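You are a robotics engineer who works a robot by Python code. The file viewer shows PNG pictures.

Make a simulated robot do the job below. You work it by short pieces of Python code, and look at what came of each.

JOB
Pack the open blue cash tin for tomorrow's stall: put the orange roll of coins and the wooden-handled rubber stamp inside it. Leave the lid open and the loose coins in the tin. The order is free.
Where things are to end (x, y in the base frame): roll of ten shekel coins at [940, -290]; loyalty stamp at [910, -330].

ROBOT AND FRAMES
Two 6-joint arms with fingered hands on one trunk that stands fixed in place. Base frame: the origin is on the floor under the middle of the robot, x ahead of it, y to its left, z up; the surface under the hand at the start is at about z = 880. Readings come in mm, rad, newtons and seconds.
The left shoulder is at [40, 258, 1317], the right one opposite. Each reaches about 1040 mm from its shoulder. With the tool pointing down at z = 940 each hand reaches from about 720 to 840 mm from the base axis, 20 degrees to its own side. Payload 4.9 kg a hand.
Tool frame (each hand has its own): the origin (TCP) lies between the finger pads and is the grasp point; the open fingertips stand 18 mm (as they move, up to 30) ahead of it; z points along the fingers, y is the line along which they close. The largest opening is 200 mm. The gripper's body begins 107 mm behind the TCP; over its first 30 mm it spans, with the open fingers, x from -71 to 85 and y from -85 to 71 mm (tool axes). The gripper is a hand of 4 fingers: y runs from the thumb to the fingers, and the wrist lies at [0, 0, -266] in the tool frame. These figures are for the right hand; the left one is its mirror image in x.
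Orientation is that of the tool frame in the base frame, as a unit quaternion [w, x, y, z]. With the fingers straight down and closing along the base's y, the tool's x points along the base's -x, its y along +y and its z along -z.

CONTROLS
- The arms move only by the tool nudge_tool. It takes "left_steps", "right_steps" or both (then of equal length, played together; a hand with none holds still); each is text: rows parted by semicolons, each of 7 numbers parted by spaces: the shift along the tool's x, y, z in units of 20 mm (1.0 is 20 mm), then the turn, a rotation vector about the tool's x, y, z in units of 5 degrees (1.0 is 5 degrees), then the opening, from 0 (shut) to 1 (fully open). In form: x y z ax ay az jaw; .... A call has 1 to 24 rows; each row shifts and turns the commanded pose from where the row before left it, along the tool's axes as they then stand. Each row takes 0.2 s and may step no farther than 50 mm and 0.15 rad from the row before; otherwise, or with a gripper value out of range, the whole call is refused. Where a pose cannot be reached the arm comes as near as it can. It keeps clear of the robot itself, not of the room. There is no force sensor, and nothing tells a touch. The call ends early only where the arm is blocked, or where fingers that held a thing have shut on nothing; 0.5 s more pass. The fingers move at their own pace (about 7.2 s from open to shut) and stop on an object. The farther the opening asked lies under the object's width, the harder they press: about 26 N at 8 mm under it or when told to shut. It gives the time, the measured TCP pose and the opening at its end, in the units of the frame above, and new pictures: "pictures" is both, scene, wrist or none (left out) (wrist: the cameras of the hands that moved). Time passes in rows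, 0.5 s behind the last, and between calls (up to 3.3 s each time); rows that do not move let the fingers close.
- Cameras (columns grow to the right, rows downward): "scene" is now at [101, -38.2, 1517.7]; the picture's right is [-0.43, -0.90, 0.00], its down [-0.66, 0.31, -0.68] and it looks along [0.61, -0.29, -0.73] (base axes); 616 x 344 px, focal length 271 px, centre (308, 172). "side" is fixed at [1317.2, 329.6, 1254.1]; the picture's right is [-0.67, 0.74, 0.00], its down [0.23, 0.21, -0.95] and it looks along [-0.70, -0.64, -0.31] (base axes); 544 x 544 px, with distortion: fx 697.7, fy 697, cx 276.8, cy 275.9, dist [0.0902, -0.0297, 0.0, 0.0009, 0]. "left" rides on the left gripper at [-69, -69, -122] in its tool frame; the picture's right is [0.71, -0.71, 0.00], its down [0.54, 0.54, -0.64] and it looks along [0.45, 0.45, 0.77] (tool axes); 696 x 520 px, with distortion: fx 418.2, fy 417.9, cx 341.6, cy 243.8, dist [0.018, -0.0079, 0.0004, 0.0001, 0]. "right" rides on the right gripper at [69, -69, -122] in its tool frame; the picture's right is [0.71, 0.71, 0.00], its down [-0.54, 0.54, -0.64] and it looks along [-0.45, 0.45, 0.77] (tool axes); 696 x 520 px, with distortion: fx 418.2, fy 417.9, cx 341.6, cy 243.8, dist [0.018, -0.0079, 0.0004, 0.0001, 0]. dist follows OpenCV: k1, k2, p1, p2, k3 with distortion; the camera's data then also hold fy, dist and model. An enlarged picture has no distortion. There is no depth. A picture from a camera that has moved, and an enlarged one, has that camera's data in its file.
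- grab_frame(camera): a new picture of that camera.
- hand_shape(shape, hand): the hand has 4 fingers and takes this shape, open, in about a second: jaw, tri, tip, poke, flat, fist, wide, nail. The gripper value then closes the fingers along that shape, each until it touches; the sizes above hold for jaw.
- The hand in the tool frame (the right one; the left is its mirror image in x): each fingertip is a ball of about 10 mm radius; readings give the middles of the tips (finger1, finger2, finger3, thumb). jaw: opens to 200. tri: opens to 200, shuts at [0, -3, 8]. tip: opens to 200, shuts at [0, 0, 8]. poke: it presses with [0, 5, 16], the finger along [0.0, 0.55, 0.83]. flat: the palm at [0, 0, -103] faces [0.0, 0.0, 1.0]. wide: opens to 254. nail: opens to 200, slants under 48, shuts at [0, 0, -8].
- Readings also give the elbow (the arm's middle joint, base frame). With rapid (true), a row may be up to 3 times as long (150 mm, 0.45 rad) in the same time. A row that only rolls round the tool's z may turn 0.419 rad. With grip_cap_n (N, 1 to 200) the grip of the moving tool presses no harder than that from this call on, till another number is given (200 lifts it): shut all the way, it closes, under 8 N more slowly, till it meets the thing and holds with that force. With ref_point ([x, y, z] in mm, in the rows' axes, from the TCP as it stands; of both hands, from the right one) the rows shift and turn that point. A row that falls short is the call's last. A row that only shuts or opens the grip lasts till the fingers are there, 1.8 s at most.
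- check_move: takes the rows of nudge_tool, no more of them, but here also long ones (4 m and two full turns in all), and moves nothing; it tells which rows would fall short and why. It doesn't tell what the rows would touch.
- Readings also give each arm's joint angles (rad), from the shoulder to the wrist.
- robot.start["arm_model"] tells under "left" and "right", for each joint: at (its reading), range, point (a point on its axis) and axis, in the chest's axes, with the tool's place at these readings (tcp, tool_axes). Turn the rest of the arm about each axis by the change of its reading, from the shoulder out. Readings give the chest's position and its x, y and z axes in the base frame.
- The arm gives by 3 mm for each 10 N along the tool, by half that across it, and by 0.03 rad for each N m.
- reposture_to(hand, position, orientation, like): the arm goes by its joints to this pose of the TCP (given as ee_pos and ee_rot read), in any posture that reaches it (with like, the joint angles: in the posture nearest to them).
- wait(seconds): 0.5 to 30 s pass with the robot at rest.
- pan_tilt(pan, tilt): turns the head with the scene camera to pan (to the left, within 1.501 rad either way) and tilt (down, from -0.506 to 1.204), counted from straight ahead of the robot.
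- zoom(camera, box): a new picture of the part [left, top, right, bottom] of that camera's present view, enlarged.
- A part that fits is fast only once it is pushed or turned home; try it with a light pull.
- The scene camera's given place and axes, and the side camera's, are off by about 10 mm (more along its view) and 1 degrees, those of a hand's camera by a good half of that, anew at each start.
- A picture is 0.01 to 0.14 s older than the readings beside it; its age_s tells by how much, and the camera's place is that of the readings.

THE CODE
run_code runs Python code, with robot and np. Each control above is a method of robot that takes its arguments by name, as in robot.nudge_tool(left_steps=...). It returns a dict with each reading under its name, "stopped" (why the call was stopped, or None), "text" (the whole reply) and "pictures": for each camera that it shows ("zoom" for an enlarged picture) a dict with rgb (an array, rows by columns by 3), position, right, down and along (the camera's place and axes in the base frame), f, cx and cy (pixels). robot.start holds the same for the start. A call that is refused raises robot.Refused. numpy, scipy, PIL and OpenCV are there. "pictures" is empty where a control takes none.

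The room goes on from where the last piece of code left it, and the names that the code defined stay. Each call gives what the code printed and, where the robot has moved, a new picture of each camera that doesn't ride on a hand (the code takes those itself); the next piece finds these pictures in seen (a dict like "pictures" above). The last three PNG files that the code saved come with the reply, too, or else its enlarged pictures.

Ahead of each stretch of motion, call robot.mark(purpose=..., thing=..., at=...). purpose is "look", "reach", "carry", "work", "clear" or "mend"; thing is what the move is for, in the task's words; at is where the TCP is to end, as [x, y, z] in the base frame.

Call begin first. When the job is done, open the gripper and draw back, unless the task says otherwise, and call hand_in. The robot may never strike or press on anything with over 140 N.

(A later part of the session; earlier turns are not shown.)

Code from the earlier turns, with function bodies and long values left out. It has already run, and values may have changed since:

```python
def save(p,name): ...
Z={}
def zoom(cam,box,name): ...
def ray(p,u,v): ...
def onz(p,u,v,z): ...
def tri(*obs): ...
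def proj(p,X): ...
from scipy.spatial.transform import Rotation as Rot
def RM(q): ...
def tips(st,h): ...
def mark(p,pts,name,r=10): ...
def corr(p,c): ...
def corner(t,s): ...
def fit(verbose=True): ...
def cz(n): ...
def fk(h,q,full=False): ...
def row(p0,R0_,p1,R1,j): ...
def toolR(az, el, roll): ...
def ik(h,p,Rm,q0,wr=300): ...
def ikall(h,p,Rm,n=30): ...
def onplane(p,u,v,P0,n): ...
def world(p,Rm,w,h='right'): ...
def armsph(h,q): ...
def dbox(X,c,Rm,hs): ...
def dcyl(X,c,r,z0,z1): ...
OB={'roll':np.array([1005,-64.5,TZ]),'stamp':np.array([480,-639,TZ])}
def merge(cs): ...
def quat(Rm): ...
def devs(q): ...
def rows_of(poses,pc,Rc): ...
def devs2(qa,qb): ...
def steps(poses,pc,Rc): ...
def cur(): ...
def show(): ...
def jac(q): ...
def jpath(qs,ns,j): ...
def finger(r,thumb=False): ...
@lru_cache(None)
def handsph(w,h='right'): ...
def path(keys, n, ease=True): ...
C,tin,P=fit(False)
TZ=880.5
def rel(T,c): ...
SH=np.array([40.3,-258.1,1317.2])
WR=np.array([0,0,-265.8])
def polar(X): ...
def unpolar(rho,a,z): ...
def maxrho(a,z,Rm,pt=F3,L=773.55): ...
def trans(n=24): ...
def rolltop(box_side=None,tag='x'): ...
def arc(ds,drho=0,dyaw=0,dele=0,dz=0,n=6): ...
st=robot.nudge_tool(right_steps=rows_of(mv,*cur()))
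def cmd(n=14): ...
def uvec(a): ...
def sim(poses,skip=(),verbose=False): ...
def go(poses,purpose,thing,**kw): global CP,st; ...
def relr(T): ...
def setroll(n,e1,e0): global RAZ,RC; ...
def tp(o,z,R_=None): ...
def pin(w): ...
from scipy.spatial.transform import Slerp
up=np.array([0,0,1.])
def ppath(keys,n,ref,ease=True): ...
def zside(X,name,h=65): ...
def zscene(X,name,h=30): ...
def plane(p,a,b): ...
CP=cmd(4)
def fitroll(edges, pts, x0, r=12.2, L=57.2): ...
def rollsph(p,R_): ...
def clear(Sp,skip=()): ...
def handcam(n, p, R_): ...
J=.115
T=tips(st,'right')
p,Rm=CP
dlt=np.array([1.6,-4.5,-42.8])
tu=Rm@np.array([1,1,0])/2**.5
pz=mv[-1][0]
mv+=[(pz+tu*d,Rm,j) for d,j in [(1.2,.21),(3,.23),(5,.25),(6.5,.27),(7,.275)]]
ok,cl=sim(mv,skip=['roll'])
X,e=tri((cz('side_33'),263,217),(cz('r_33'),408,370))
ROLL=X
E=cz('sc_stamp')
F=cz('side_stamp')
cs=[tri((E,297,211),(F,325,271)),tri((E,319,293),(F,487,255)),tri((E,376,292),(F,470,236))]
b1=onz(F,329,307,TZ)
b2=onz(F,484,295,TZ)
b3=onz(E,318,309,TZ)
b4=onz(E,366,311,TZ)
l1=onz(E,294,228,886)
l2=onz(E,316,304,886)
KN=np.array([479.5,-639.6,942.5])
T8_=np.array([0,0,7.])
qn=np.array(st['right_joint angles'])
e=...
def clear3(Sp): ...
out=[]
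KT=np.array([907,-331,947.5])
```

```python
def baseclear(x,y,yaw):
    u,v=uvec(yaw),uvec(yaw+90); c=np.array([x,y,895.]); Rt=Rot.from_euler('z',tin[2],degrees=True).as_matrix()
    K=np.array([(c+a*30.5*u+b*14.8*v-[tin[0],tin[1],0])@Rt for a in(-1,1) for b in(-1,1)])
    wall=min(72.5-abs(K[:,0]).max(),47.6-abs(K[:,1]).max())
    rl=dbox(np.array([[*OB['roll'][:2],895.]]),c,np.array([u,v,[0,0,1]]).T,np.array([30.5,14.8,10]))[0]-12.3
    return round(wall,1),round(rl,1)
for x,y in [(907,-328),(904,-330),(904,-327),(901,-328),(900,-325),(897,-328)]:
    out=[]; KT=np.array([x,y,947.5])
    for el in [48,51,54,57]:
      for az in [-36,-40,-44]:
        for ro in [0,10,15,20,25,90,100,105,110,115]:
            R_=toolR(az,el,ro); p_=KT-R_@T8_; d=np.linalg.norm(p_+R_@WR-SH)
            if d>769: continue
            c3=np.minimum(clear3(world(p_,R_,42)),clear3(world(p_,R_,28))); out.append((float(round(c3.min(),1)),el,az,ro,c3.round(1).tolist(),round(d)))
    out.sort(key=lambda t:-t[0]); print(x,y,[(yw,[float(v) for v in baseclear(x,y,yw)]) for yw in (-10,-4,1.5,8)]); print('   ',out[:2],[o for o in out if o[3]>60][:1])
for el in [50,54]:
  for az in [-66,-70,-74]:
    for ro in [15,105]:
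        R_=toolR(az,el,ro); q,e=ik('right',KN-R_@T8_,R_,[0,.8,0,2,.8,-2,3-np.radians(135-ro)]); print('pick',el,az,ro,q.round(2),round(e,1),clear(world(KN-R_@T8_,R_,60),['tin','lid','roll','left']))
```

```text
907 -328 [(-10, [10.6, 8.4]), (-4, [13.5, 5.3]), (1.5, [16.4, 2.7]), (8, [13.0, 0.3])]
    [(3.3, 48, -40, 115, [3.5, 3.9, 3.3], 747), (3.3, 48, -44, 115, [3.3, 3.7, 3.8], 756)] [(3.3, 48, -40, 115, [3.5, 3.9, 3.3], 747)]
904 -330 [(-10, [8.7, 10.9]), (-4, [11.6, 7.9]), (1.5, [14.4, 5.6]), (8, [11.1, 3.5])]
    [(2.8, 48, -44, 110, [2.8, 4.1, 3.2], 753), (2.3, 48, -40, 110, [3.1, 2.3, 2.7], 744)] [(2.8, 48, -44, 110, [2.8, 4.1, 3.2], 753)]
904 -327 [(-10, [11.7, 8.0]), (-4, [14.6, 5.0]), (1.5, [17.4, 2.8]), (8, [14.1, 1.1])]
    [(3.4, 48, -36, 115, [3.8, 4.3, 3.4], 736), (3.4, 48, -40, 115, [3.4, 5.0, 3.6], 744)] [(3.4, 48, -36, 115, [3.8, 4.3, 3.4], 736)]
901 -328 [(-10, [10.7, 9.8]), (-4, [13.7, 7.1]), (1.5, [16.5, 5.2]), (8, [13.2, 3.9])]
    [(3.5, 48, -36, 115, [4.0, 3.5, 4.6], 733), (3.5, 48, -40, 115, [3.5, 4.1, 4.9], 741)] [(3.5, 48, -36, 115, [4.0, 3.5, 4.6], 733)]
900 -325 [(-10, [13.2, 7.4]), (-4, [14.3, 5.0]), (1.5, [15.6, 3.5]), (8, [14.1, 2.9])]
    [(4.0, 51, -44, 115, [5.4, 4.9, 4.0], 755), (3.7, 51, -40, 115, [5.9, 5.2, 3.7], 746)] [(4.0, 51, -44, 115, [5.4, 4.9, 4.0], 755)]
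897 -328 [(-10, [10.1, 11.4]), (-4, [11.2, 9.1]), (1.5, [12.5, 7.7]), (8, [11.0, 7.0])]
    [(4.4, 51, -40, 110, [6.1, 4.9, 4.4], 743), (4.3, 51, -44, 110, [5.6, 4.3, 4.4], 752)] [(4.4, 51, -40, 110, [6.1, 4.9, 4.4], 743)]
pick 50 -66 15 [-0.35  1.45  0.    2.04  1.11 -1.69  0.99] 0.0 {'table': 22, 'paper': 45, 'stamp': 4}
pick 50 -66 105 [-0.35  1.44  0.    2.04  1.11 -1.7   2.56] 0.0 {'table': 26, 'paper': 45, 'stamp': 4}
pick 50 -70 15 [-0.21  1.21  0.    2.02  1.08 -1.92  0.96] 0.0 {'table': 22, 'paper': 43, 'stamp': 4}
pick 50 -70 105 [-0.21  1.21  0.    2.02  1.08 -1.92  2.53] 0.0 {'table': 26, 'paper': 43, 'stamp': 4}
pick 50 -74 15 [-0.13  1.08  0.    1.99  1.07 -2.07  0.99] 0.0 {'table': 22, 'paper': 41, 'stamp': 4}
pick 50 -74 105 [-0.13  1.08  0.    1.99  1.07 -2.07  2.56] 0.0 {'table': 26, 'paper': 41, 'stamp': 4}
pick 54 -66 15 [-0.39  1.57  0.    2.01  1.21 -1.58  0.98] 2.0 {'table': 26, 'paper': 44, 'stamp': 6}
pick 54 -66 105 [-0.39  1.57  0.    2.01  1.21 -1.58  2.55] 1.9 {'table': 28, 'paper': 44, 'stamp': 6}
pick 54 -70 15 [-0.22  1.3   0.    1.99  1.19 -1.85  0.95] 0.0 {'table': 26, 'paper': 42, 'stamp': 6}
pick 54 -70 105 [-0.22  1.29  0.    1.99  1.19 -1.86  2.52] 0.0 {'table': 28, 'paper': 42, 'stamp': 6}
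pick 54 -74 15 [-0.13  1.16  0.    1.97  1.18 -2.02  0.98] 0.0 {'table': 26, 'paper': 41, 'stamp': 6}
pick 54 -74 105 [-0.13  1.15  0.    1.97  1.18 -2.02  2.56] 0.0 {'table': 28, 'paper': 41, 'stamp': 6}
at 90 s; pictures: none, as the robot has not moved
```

```python
fw=uvec(-10);lf=uvec(80); print(rel(tips(st,'right'),ROLL))
RP=toolR(-72,49,114); pP=KN-RP@T8_; pPre=pP-55*RP[:,2]
p,Rm=CP
mv1=[(p-fw*b-lf*r+up*z,Rm,.275) for b,r,z in [(1,1,3),(4,1.8,10),(10,2,21),(20,2,35),(35,1,50)]]
mv2=path([(mv1[-1][0],Rm,.28),([830,-300,1040],toolR(-18,48,130),.30),([690,-420,1050],toolR(-42,48,123),.33),([540,-545,1025],toolR(-68,49,116),.35),(pPre,RP,.35)],19,ease=False)
from scipy.interpolate import PchipInterpolator
def path2(keys,fr):
    Pp=np.array([k[0] for k in keys],float); Rs=Rot.from_matrix(np.array([k[1] for k in keys])); d=np.linalg.norm(np.diff(Pp,axis=0),axis=1); t=np.r_[0,np.cumsum(d)]/d.sum(); t[-1]=1
    s=np.minimum(np.cumsum(fr)/np.sum(fr),1); return list(zip(PchipInterpolator(t,Pp)(s),Slerp(t,Rs)(s).as_matrix(),np.interp(s,t,[k[2] for k in keys])))
mv2=path2([(mv1[-1][0],Rm,.28),([830,-305,1040],toolR(-18,48,130),.30),([690,-420,1050],toolR(-42,48,123),.33),([540,-545,1025],toolR(-68,49,116),.35),(pPre,RP,.35)],[27,32,36,39,40,40,40,40,40,40,39,37,34,30,26,21,16,11,6])
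mv=mv1+mv2; ok,cl=sim(mv,verbose=True)
```

```text
[[ 37.2  30.6 965.3]
 [ 38.6 -21.7 965.9]
 [ -0.4 -23.5 931.1]
 [ -2.5  29.5 930.3]]
[ 952.2 -297.7  957.9] [ 1.04  0.01  0.    0.62  0.16 -1.09  1.24] 0.0 {'table': 42, 'tin': 3, 'lid': 17, 'paper': 363, 'roll': 3, 'stamp': 351, 'left': 170}
[ 949.1 -298.   964.9] [ 1.02  0.01  0.    0.67  0.18 -1.13  1.25] 0.0 {'table': 49, 'tin': 9, 'lid': 19, 'paper': 363, 'roll': 4, 'stamp': 350, 'left': 169}
[ 943.1 -297.1  975.9] [ 0.99  0.01  0.    0.75  0.2  -1.19  1.26] 0.0 {'table': 60, 'tin': 20, 'lid': 22, 'paper': 364, 'roll': 9, 'stamp': 349, 'left': 166}
[ 933.3 -295.4  989.9] [ 0.95  0.01  0.    0.85  0.23 -1.27  1.28] 0.0 {'table': 74, 'tin': 33, 'lid': 28, 'paper': 361, 'roll': 22, 'stamp': 348, 'left': 162}
[ 918.7 -291.8 1004.9] [ 0.91  0.    0.    0.97  0.26 -1.36  1.31] 0.0 {'table': 89, 'tin': 48, 'lid': 36, 'paper': 358, 'roll': 40, 'stamp': 348, 'left': 156}
[ 893.6 -293.1 1017.2] [ 0.84 -0.    0.    1.12  0.27 -1.48  1.37] 0.0 {'table': 101, 'tin': 60, 'lid': 39, 'paper': 346, 'roll': 63, 'stamp': 348, 'left': 146}
[ 864.7 -297.3 1030.3] [ 0.78 -0.01  0.    1.27  0.29 -1.6   1.43] 0.0 {'table': 114, 'tin': 72, 'lid': 49, 'paper': 333, 'roll': 89, 'stamp': 349, 'left': 130}
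[ 833.9 -304.  1039.4] [ 0.71 -0.02  0.    1.41  0.3  -1.7   1.49] 0.0 {'table': 122, 'tin': 84, 'lid': 52, 'paper': 318, 'roll': 115, 'stamp': 350, 'left': 120}
[ 802.8 -316.6 1043.2] [ 0.66 -0.02  0.    1.52  0.28 -1.8   1.56] 0.0 {'table': 125, 'tin': 99, 'lid': 54, 'paper': 302, 'roll': 134, 'stamp': 351, 'left': 121}
[ 772.6 -339.3 1046.2] [ 0.61 -0.    0.    1.62  0.29 -1.89  1.63] 0.0 {'table': 127, 'tin': 118, 'lid': 69, 'paper': 278, 'roll': 156, 'stamp': 327, 'left': 135}
[ 743.5 -367.7 1048.3] [ 0.56  0.04  0.    1.7   0.32 -1.97  1.7 ] 0.0 {'table': 129, 'tin': 138, 'lid': 80, 'paper': 247, 'roll': 184, 'stamp': 293, 'left': 158}
[ 714.7 -397.3 1049.6] [ 0.52  0.09  0.    1.77  0.36 -2.06  1.79] 0.0 {'table': 129, 'tin': 160, 'lid': 96, 'paper': 217, 'roll': 212, 'stamp': 260, 'left': 185}
[ 685.4 -423.8 1050. ] [ 0.48  0.15  0.    1.83  0.41 -2.14  1.88] 0.0 {'table': 129, 'tin': 183, 'lid': 118, 'paper': 193, 'roll': 242, 'stamp': 228, 'left': 212}
[ 655.8 -448.6 1048.3] [ 0.44  0.22  0.    1.89  0.49 -2.24  1.99] 0.0 {'table': 127, 'tin': 207, 'lid': 145, 'paper': 173, 'roll': 272, 'stamp': 195, 'left': 239}
[ 626.2 -473.6 1044.4] [ 0.39  0.29  0.    1.94  0.59 -2.33  2.12] 0.0 {'table': 122, 'tin': 232, 'lid': 175, 'paper': 153, 'roll': 304, 'stamp': 163, 'left': 267}
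[ 597.5 -497.9 1039. ] [ 0.34  0.38  0.    1.98  0.7  -2.42  2.27] 0.0 {'table': 117, 'tin': 259, 'lid': 207, 'paper': 137, 'roll': 333, 'stamp': 134, 'left': 297}
[ 570.4 -520.4 1032.8] [ 0.29  0.47  0.    2.01  0.82 -2.5   2.42] 0.0 {'table': 110, 'tin': 287, 'lid': 236, 'paper': 129, 'roll': 347, 'stamp': 108, 'left': 325}
[ 545.6 -540.5 1026.5] [ 0.24  0.57  0.    2.03  0.95 -2.56  2.57] 0.0 {'table': 103, 'tin': 297, 'lid': 250, 'paper': 120, 'roll': 360, 'stamp': 83, 'left': 348}
[ 523.9 -557.6 1019.7] [ 0.17  0.69  0.    2.06  1.06 -2.55  2.67] 0.0 {'table': 96, 'tin': 309, 'lid': 265, 'paper': 107, 'roll': 377, 'stamp': 64, 'left': 369}
[ 505.3 -572.  1011.2] [ 0.09  0.82  0.    2.09  1.13 -2.48  2.73] 0.0 {'table': 87, 'tin': 320, 'lid': 280, 'paper': 98, 'roll': 392, 'stamp': 49, 'left': 388}
[ 490.3 -583.4 1003.1] [ 0.01  0.94  0.    2.11  1.17 -2.4   2.78] 0.0 {'table': 79, 'tin': 330, 'lid': 292, 'paper': 92, 'roll': 405, 'stamp': 41, 'left': 404}
[ 479.  -591.9  996.5] [-0.06  1.05  0.    2.12  1.2  -2.31  2.82] 0.0 {'table': 73, 'tin': 337, 'lid': 301, 'paper': 89, 'roll': 414, 'stamp': 38, 'left': 416}
[ 471.2 -597.8  991.8] [-0.11  1.14  0.    2.12  1.22 -2.23  2.85] 0.0 {'table': 68, 'tin': 343, 'lid': 308, 'paper': 88, 'roll': 421, 'stamp': 39, 'left': 425}
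[ 466.9 -600.9  989.3] [-0.15  1.19  0.    2.13  1.23 -2.19  2.86] 0.0 {'table': 65, 'tin': 346, 'lid': 312, 'paper': 88, 'roll': 425, 'stamp': 38, 'left': 429}
steps (np.float64(41.4), 0.073) ikerr 0.0 dq [0.08 0.13 0.   0.15 0.12 0.12 0.15] qend [-0.15  1.19  0.    2.13  1.23 -2.19  2.86]
{'table': 42, 'tin': 3, 'lid': 17, 'paper': 88, 'roll': 3, 'stamp': 38, 'left': 120}
every row is in reach
at 90 s; pictures: scene, side
```

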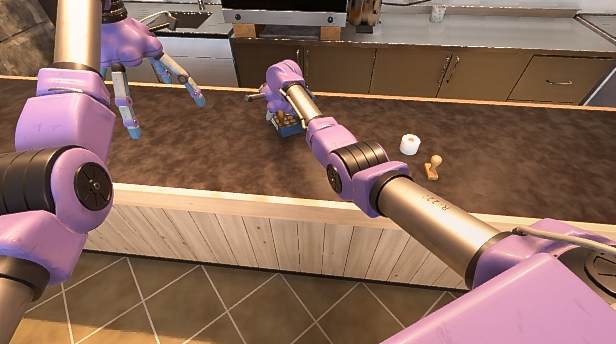

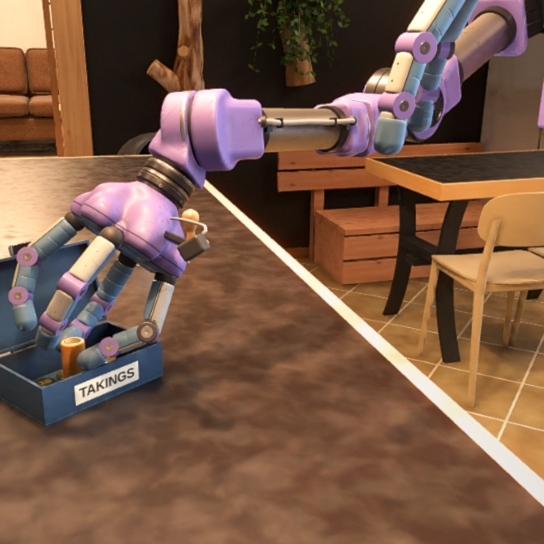

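```python
pPre=pP-45*RP[:,2]
mv1=[(p-fw*b-lf*r+up*z,Rm,.275) for b,r,z in [(1,1.2,3),(4,2.2,10),(10,2.5,21),(19,2.5,33),(29,2,43)]]
mv2=path2([(mv1[-1][0],Rm,.28),([830,-303,1025],toolR(-18,48,130),.30),([690,-420,1025],toolR(-42,48,123),.33),([540,-550,1010],toolR(-67,49,116),.35),(pPre,RP,.35)],[13,21,28,33,37,39,40,40,40,40,39,37,35,32,28,24,20,15,10,5])
ok,cl=sim(mv1+mv2); assert ok and cl['roll']>=3 and cl['stamp']>20 and cl['lid']>10
go(mv1,'clear','orange roll of coins')
go(mv2,'reach','wooden-handled rubber stamp')
T=tips(st,'right')
zside(KN,'side_34',45); mark(cz('side_34'),T,'side_34.png')
Z['r_34']=robot.grab_frame(camera='right')['pictures']['right']; mark(cz('r_34'),[KN],'r_34.png',15.8)
zscene(KN,'sc_34'); mark(cz('sc_34'),T,'sc_34.png')
```

```text
steps (np.float64(43.3), 0.074) ikerr 0.0 dq [0.07 0.12 0.   0.14 0.12 0.1  0.14] qend [-0.16  1.18  0.    2.11  1.19 -2.15  2.83]
{'table': 42, 'tin': 3, 'lid': 17, 'paper': 79, 'roll': 3, 'stamp': 30, 'left': 123}
Traceback (most recent call last):
  File "code83", line 5, in <module>
    ok,cl=sim(mv1+mv2); assert ok and cl['roll']>=3 and cl['stamp']>20 and cl['lid']>10
          ~~~^^^^^^^^^
  File "code47", line 18, in sim
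    t=robot.check_move(right_steps=rows_of(poses,*CP))['text'].split('\n')[0]; print(t); return t.startswith('every'),merge(cs)
      ~~~~~~~~~~~~~~~~^^^^^^^^^^^^^^^^^^^^^^^^^^^^^^^^
Refused: the rows must be a list of 1 to 24 entries
at 90 s; pictures: none, as the robot has not moved
```

```python
ok,cl=sim(mv1[1:]+mv2); assert ok and cl['roll']>=3 and cl['stamp']>20 and cl['lid']>10
go(mv1,'clear','orange roll of coins')
go(mv2,'reach','wooden-handled rubber stamp')
T=tips(st,'right')
zside(KN,'side_34',45); mark(cz('side_34'),T,'side_34.png')
Z['r_34']=robot.grab_frame(camera='right')['pictures']['right']; mark(cz('r_34'),[KN],'r_34.png',15.8)
zscene(KN,'sc_34'); mark(cz('sc_34'),T,'sc_34.png')
```

```text
steps (np.float64(43.3), 0.074) ikerr 0.0 dq [0.07 0.12 0.   0.14 0.12 0.1  0.14] qend [-0.16  1.18  0.    2.11  1.19 -2.15  2.83]
{'table': 49, 'tin': 10, 'lid': 18, 'paper': 79, 'roll': 4, 'stamp': 30, 'left': 123}
every row is in reach
stopped None | t 91.1 | pos [925.2, -292.6, 1000.5] | w 55.4 
 tips [[37.2, 0.8, 8.3], [-0.5, 37.1, 8.5], [-37.1, -0.3, 8.4], [0.6, -37.6, 7.9]] 
 q [0.929, 0.007, 0.0, 0.922, 0.258, -1.333, 1.295]
["right joints allow a turn about the tool's z of: [1.571, -4.189]"]
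 meas-cmd [0.8 1.2 2.6] [0.16 0.14 0.28]
stopped None | t 95.8 | pos [469.4, -605.6, 984.2] | w 68.8 
 tips [[43.6, -0.5, 8.1], [-0.1, 43.9, 7.9], [-44.3, 0.6, 7.2], [-0.2, -44.2, 8.4]] 
 q [-0.147, 1.169, 0.0, 2.11, 1.194, -2.171, 2.84]
["right joints allow a turn about the tool's z of: [0.175, -5.76]"]
 meas-cmd [0.4 1.6 2.5] [-0.1  -0.13 -0.21]
side_34 (544, 544, 3) 4222.0 795.8 627.7
sc_34 (344, 616, 3) 1547.8 -422.1 240.4
at 96 s; pictures: scene, side, side_34.png, r_34.png, sc_34.png
```

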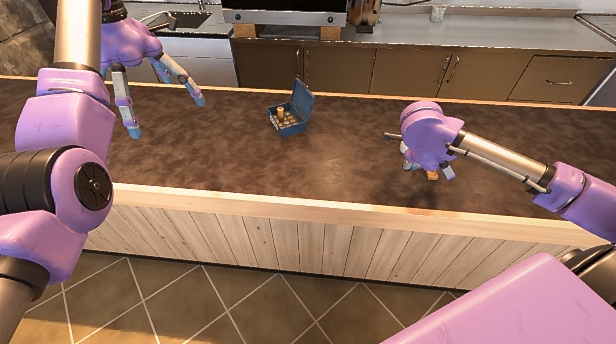

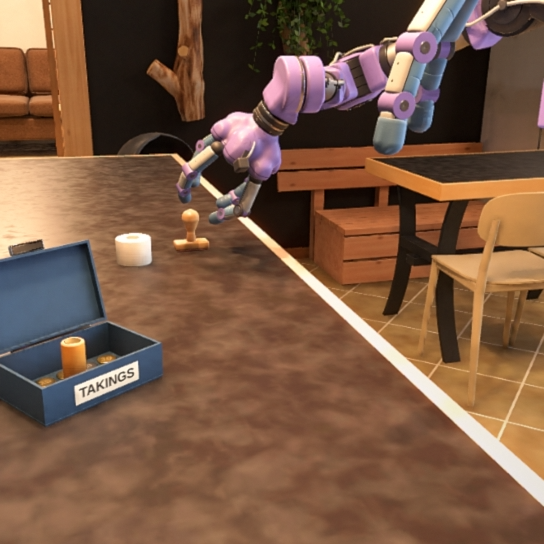

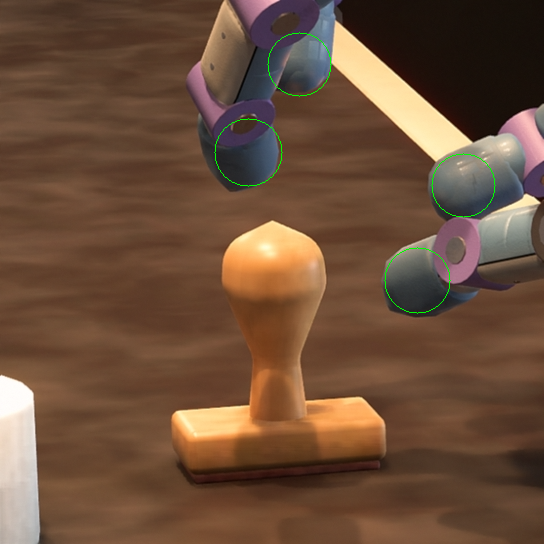

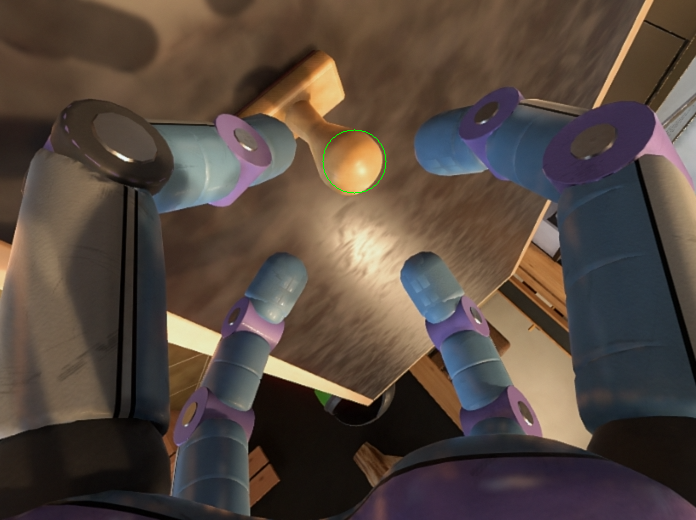

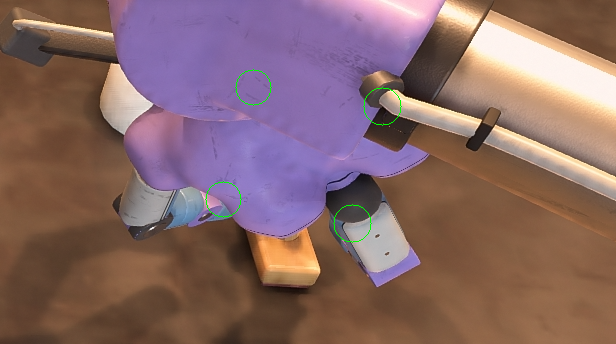

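```python
X,e=tri((cz('r_34'),352,163),(cz('side_34'),274,272),(cz('sc_stamp'),366,193)); print(X,e)
KN2=(KN+X)/2; pP=KN2-RP@np.array([0,0,6.]); p,Rm=CP
mv=[(p+(pP-p)*e,RP,j) for e,j in [(.08,.34),(.25,.32),(.47,.30),(.68,.28),(.85,.26),(.96,.24),(1,.22),(1,.07)]]
ok,cl=sim(mv); assert ok
go(mv,'reach','wooden-handled rubber stamp',grip_cap_n=12)
T=tips(st,'right'); print(np.linalg.norm(T-KN2,axis=1))
zside(KN-[0,0,15],'side_35',45)
zoom('right',[140,60,500,330],'r_35');
```

```text
[ 478.9 -639.3  942.8] [0.6, 0.9, 0.4]
steps (np.float64(10.1), 0.0) ikerr 0.0 dq [0.   0.01 0.   0.02 0.03 0.03 0.03] qend [-0.17  1.12  0.    2.01  1.05 -2.01  2.7 ]
{'table': 31, 'tin': 331, 'lid': 304, 'paper': 48, 'roll': 418, 'stamp': -14, 'left': 435}
every row is in reach
stopped None | t 98.6 | pos [477.1, -635.8, 948.0] | w 24.5 
 tips [[21.5, -1.1, 8.4], [0.2, 24.7, 8.0], [-22.0, 0.7, 8.2], [0.1, -21.5, 8.1]] 
 q [-0.169, 1.119, 0.0, 2.007, 1.044, -2.016, 2.702]
["right joints allow a turn about the tool's z of: [0.175, -5.585]"]
 meas-cmd [-0.9 -0.1  0.8] [-0.1  -0.13 -0.21]
[20.939 25.475 22.722 20.812]
side_35 (544, 544, 3) 4222.0 795.8 579.7
r_35 (517, 696, 3) 802.3 389.0 351.9
at 99 s; pictures: scene, side, side_35.png, r_35.png
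```

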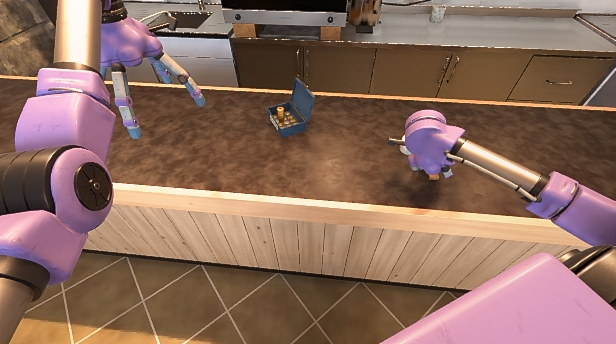

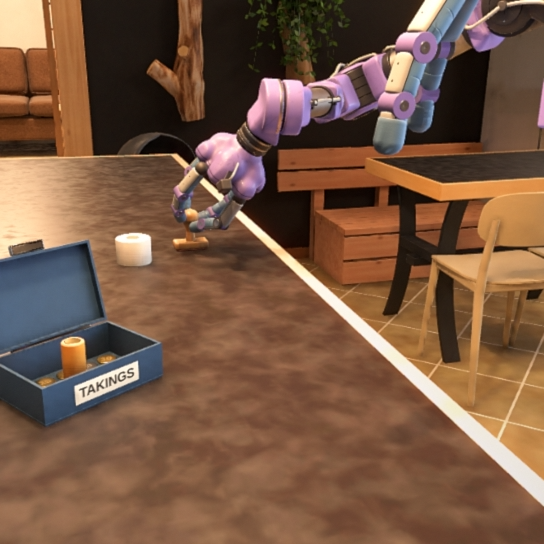

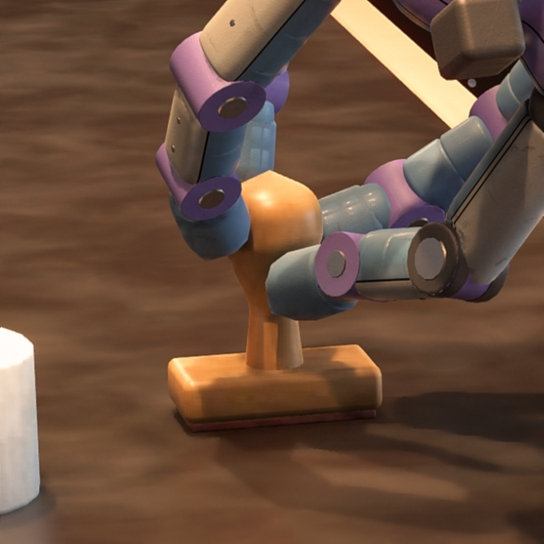

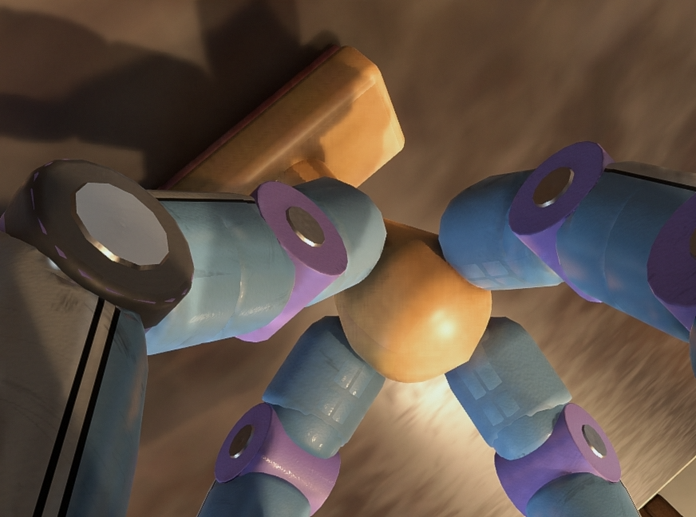

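```python
JS=.07; p,Rm=CP; kT=np.array([0,0,6.]); uT=Rm.T@uvec(-29); vT=Rm.T@uvec(61); zT=Rm.T@up
def stampsph(p,R_): return np.array([[*(p+R_@(kT-53*zT+a*uT+b*vT)),9] for a in np.linspace(-23,23,5) for b in(-7,7)])
RQ=toolR(-44,49,114); KT=np.array([905,-329.5,947.5]); k0=p+Rm@kT
keys=[(k0,Rm,JS),(k0+[2,6,22],Rm,JS),([560,-545,995],toolR(-66,49,114),JS),([710,-420,1012],toolR(-52,49,114),JS),([850,-338,1016],toolR(-45,49,114),JS),(KT+[-3,-1,55],RQ,JS)]
mv=[(m-R_@kT,R_,j) for m,R_,j in path2(keys,[4,9,15,21,27,31,34,36,37,37,37,37,36,35,33,30,27,24,21,18,14,10,7,4])]
ok,cl=sim(mv,skip=['stamp']); c2=merge([clear(stampsph(p_,R_),['stamp','left']) for p_,R_,_ in mv]); print(c2)
assert ok and cl['lid']>8 and min(c2['tin'],c2['roll'],c2['lid'],c2['paper'])>=6
go(mv,'carry','wooden-handled rubber stamp')
zside([915,-320,945],'side_36',75)
zoom('right',[100,0,540,330],'r_36'); zscene([915,-320,935],'sc_36');
```

```text
steps (np.float64(37.4), 0.044) ikerr 0.0 dq [0.11 0.19 0.   0.1  0.14 0.12 0.13] qend [ 1.04 -0.07  0.    0.73 -0.12 -1.53  1.71]
{'table': 44, 'tin': 65, 'lid': 21, 'paper': 57, 'roll': 48, 'left': 105}
every row is in reach
{'table': 4, 'tin': 25, 'lid': 13, 'paper': 41, 'roll': 10}
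stopped None | t 103.9 | pos [898.8, -327.1, 1007.5] | w 25.0 
 tips [[21.4, 0.3, 7.8], [0.2, 24.7, 8.0], [-22.0, 0.7, 8.2], [0.1, -21.5, 8.1]] 
 q [1.049, -0.077, 0.0, 0.723, -0.12, -1.536, 1.719]
["right joints allow a turn about the tool's z of: [1.222, -4.712]"]
 meas-cmd [-0.4  0.7  0.5] [-0.27  0.35 -0.26]
side_36 (544, 544, 3) 2539.6 977.9 90.3
r_36 (517, 696, 3) 657.4 381.5 381.7
sc_36 (344, 616, 3) 1555.8 419.8 516.0
at 104 s; pictures: scene, side, side_36.png, r_36.png, sc_36.png
```

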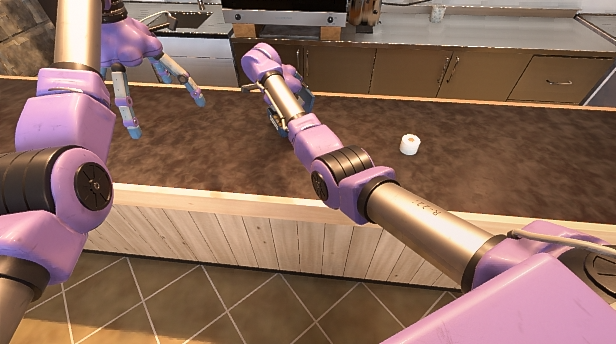

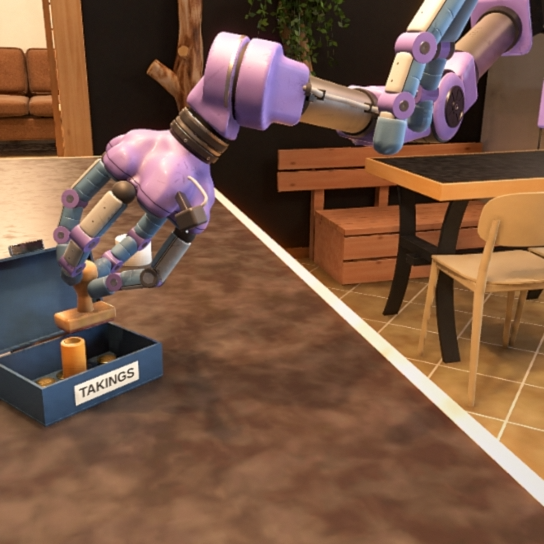

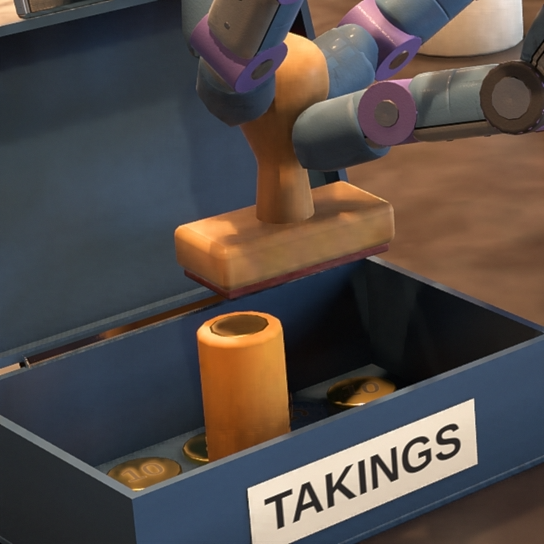

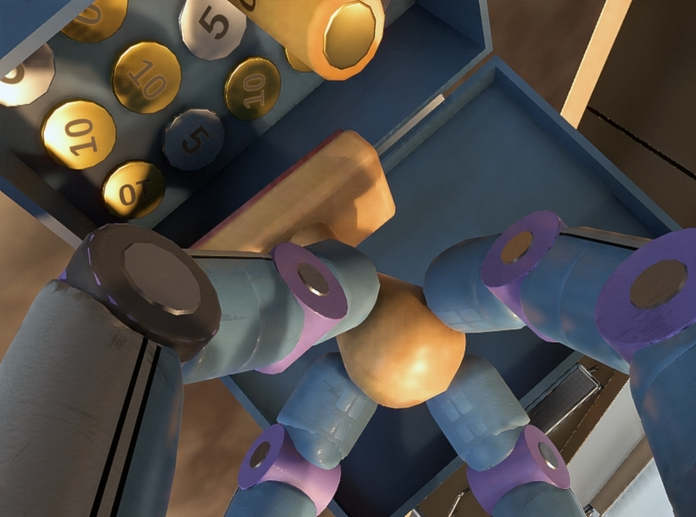

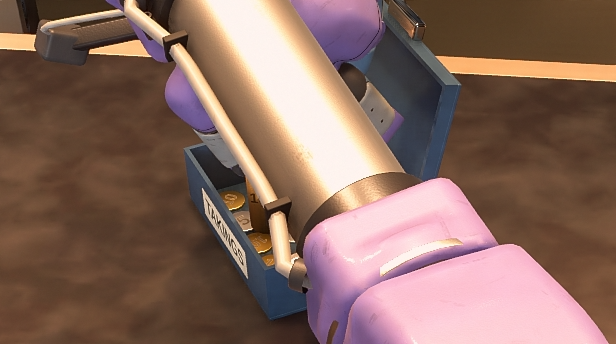

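```python
Sd=cz('side_36');Hd=cz('r_36')
print('roll',tri((Sd,239,324),(Hd,351,35)))
cr,e=tri((Sd,229,300),(Hd,340,128)); print('rubber corner',cr,e)
a=onz(Sd,388,250,cr[2]);b=onz(Sd,185,274,cr[2]);c0=onz(Sd,229,300,cr[2]); print(a,b,'centre',(a+b)/2,'yaw',np.degrees(np.arctan2(*(c0-a)[[1,0]])))
print('knob',tri((Sd,284,80),(Hd,404,346)),'cmd',CP[0]+CP[1]@kT)
h1=onz(Hd,192,246,cr[2]);h2=onz(Hd,340,128,cr[2]);print(h1,h2,np.degrees(np.arctan2(*(h2-h1)[[1,0]])))
```

```text
roll (array([ 940.3, -298.3,  942.4]), [0.5, 0.5])
rubber corner [ 928.7 -323.   939.6] [0.1, 0.1]
[ 871.267 -322.842  939.6  ] [ 926.751 -351.121  939.6  ] centre [ 899.009 -336.981  939.6  ] yaw -0.39723376924630277
knob (array([ 899. , -331.5, 1001.4]), [0.3, 0.3]) cmd [ 902.  -330.5 1002.5]
[ 874.447 -321.501  939.6  ] [ 928.689 -322.925  939.6  ] -1.5043109758431932
at 104 s; pictures: none, as the robot has not moved
```

```python
OB['roll']=np.array([940.6,-298.1,885.3])
p,Rm=CP; dlt=np.array([4.5,2.0,-54.5])
mv=[(p+dlt*np.array([min(1,1.3*e),e,e]),Rm,JS) for e in (.06,.19,.36,.53,.68,.81,.9,.96,.99,1)]
pz=mv[-1][0]; mv+=[(pz,Rm,.21)]
ok,cl=sim(mv,skip=['stamp']); assert ok and min(cl['tin'],cl['lid'],cl['roll'])>=2
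go(mv,'carry','wooden-handled rubber stamp')
zside([915,-320,935],'side_37',75)
zoom('right',[100,0,540,330],'r_37'); zscene([915,-320,935],'sc_37');
```

```text
steps (np.float64(9.3), 0.0) ikerr 0.0 dq [0.   0.   0.   0.03 0.01 0.03 0.  ] qend [ 1.06 -0.07  0.    0.57 -0.2  -1.37  1.74]
{'table': 37, 'tin': 4, 'lid': 3, 'paper': 339, 'roll': 3, 'left': 109}
every row is in reach
stopped None | t 106.9 | pos [904.1, -325.4, 953.1] | w 42.6 
 tips [[31.5, 0.4, 8.3], [-0.4, 31.1, 8.3], [-31.2, 0.3, 7.4], [-0.4, -30.7, 8.1]] 
 q [1.061, -0.075, 0.0, 0.567, -0.206, -1.374, 1.744]
["right joints allow a turn about the tool's z of: [1.222, -4.712]"]
 meas-cmd [0.4 0.4 0.6] [-0.11 -0.07 -0.09]
side_37 (544, 544, 3) 2539.6 974.2 61.4
r_37 (517, 696, 3) 657.4 381.5 381.7
sc_37 (344, 616, 3) 1555.8 419.8 516.0
at 107 s; pictures: scene, side, side_37.png, r_37.png, sc_37.png
```

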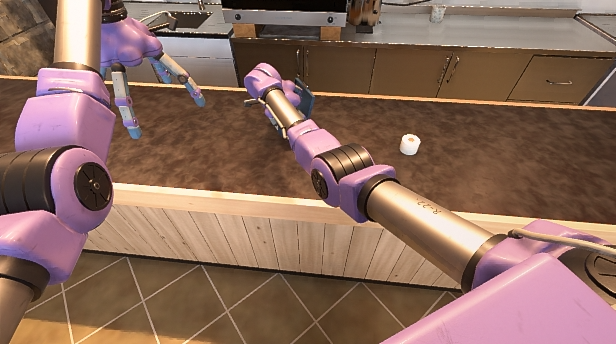

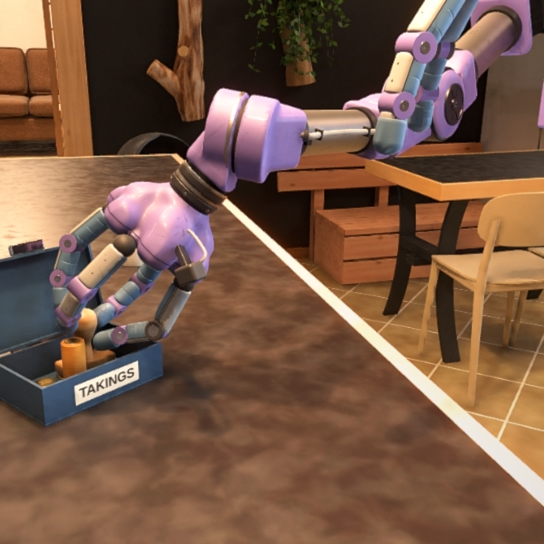

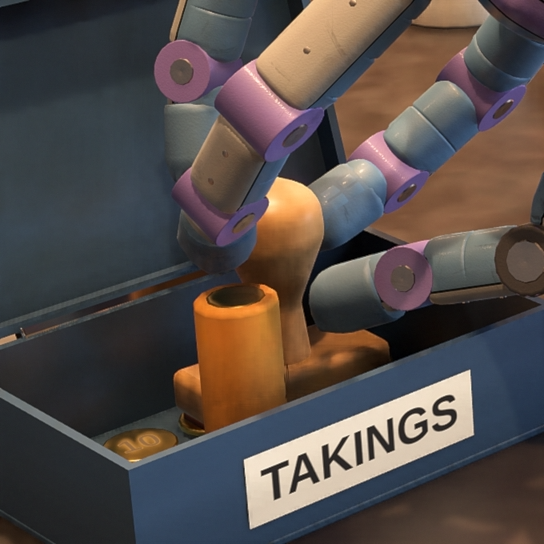

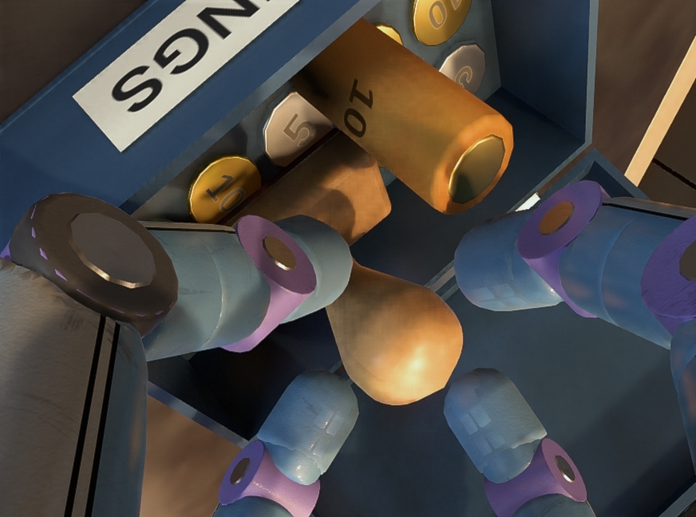

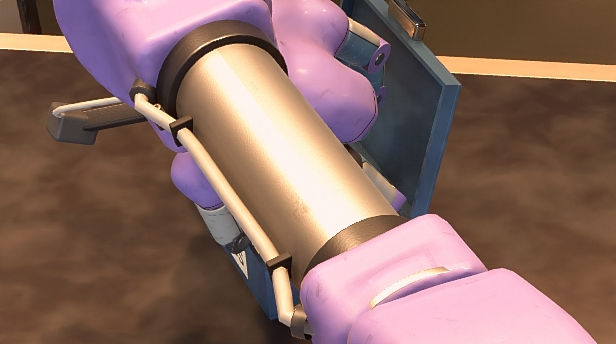

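```python
X,e=tri((cz('side_37'),279,222),(cz('r_37'),402,344)); print('knob',X,e)
p,Rm=CP; z=Rm[:,2]
mv=[(p-z*d+up*h,Rm,j) for d,h,j in [(3,0,.21),(9,0,.21),(18,0.5,.21),(30,2,.21),(45,5,.23)]]
print([round(float((np.linalg.norm(world(p_,R_,200*j)[:,:3]-X,axis=1)-world(p_,R_,200*j)[:,3]).min()-15.8),1) for p_,R_,j in mv])
mv+=path2([(mv[-1][0],Rm,.24),([850,-305,1040],Rm,.42),([790,-335,1085],Rm,.75),([720,-385,1100],Rm,1)],[16,17,18,19,19,19,19,19,18,17,15,13,10,7,4])
ok,cl=sim(mv,skip=['stamp']); assert ok and min(cl['tin'],cl['lid'],cl['roll'])>=3
go(mv,'clear','wooden-handled rubber stamp')
zoom('side',[0,230,200,430],'side_38'); zoom('scene',[232,75,348,140],'sc_38'); zoom('scene',[375,128,478,186],'sc_39');
```

```text
knob [ 905.1 -329.5  947.1] [0.0, 0.0]
[2.9, 3.8, 7.2, 15.1, 29.6]
steps (np.float64(19.9), 0.0) ikerr 0.0 dq [0.03 0.02 0.   0.08 0.04 0.06 0.01] qend [ 0.65  0.02  0.    1.71  0.33 -2.23  1.74]
{'table': 39, 'tin': 6, 'lid': 4, 'paper': 218, 'roll': 5, 'left': 80}
every row is in reach
stopped None | t 111.1 | pos [719.1, -384.3, 1099.7] | w 198.7 
 tips [[108.9, -0.4, 8.0], [0.0, 109.8, 9.4], [-110.7, -0.8, 7.9], [0.6, -109.0, 7.9]] 
 q [0.651, 0.014, 0.0, 1.716, 0.325, -2.229, 1.737]
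["right joints allow a turn about the tool's z of: [1.222, -4.712]"]
 meas-cmd [-0.9  0.7 -0.3] [-0.11 -0.07 -0.09]
side_38 (544, 544, 3) 1904.5 749.4 125.1
sc_38 (344, 616, 3) 1436.2 403.3 513.4
sc_39 (344, 616, 3) 1609.5 -394.8 261.0
at 111 s; pictures: scene, side, side_38.png, sc_38.png, sc_39.png
```

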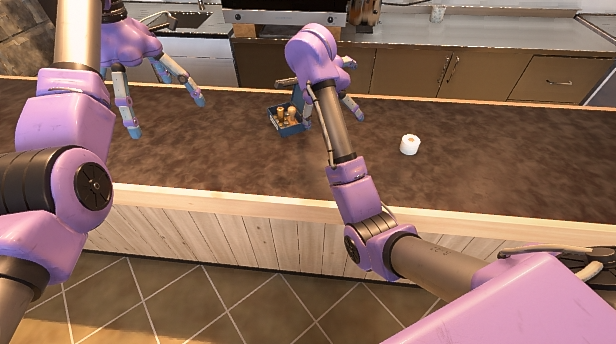

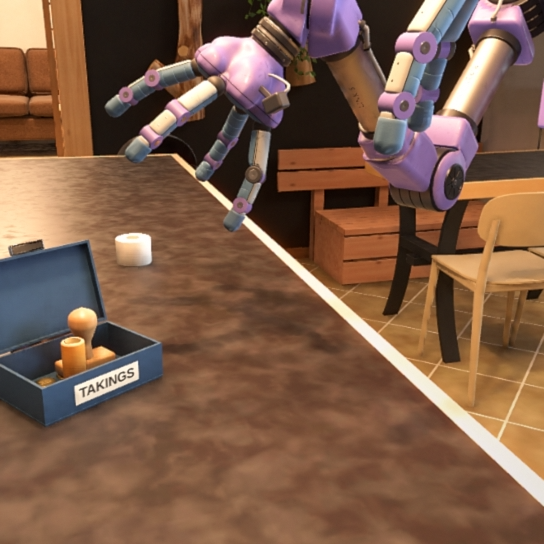

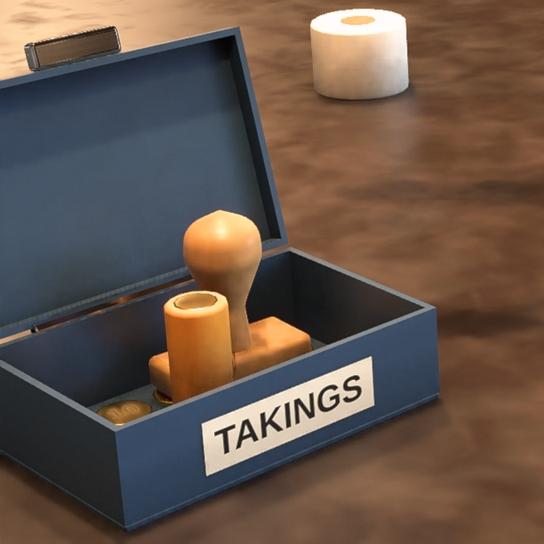

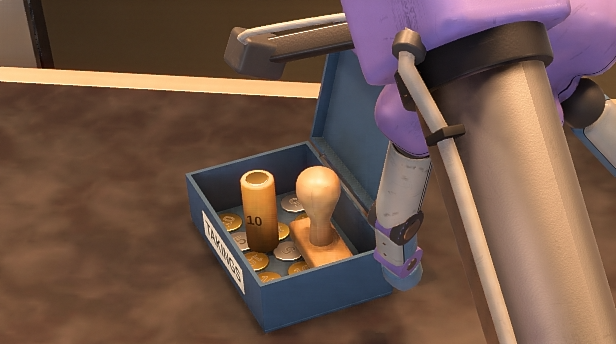

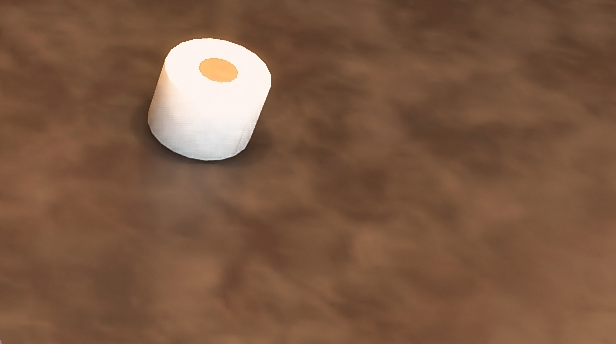

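```python
print('roll',tri((cz('side_38'),195,300),(cz('sc_38'),257,178)))
print('stamp',tri((cz('side_38'),222,247),(cz('sc_38'),318,187)))
```

```text
roll (array([ 941.4, -296.7,  943.5]), [0.4, 0.4])
stamp (array([ 907.5, -330.3,  946.9]), [0.0, 0.0])
at 111 s; pictures: none, as the robot has not moved
```

Request:
hand_in()

```text
Handed in.
```

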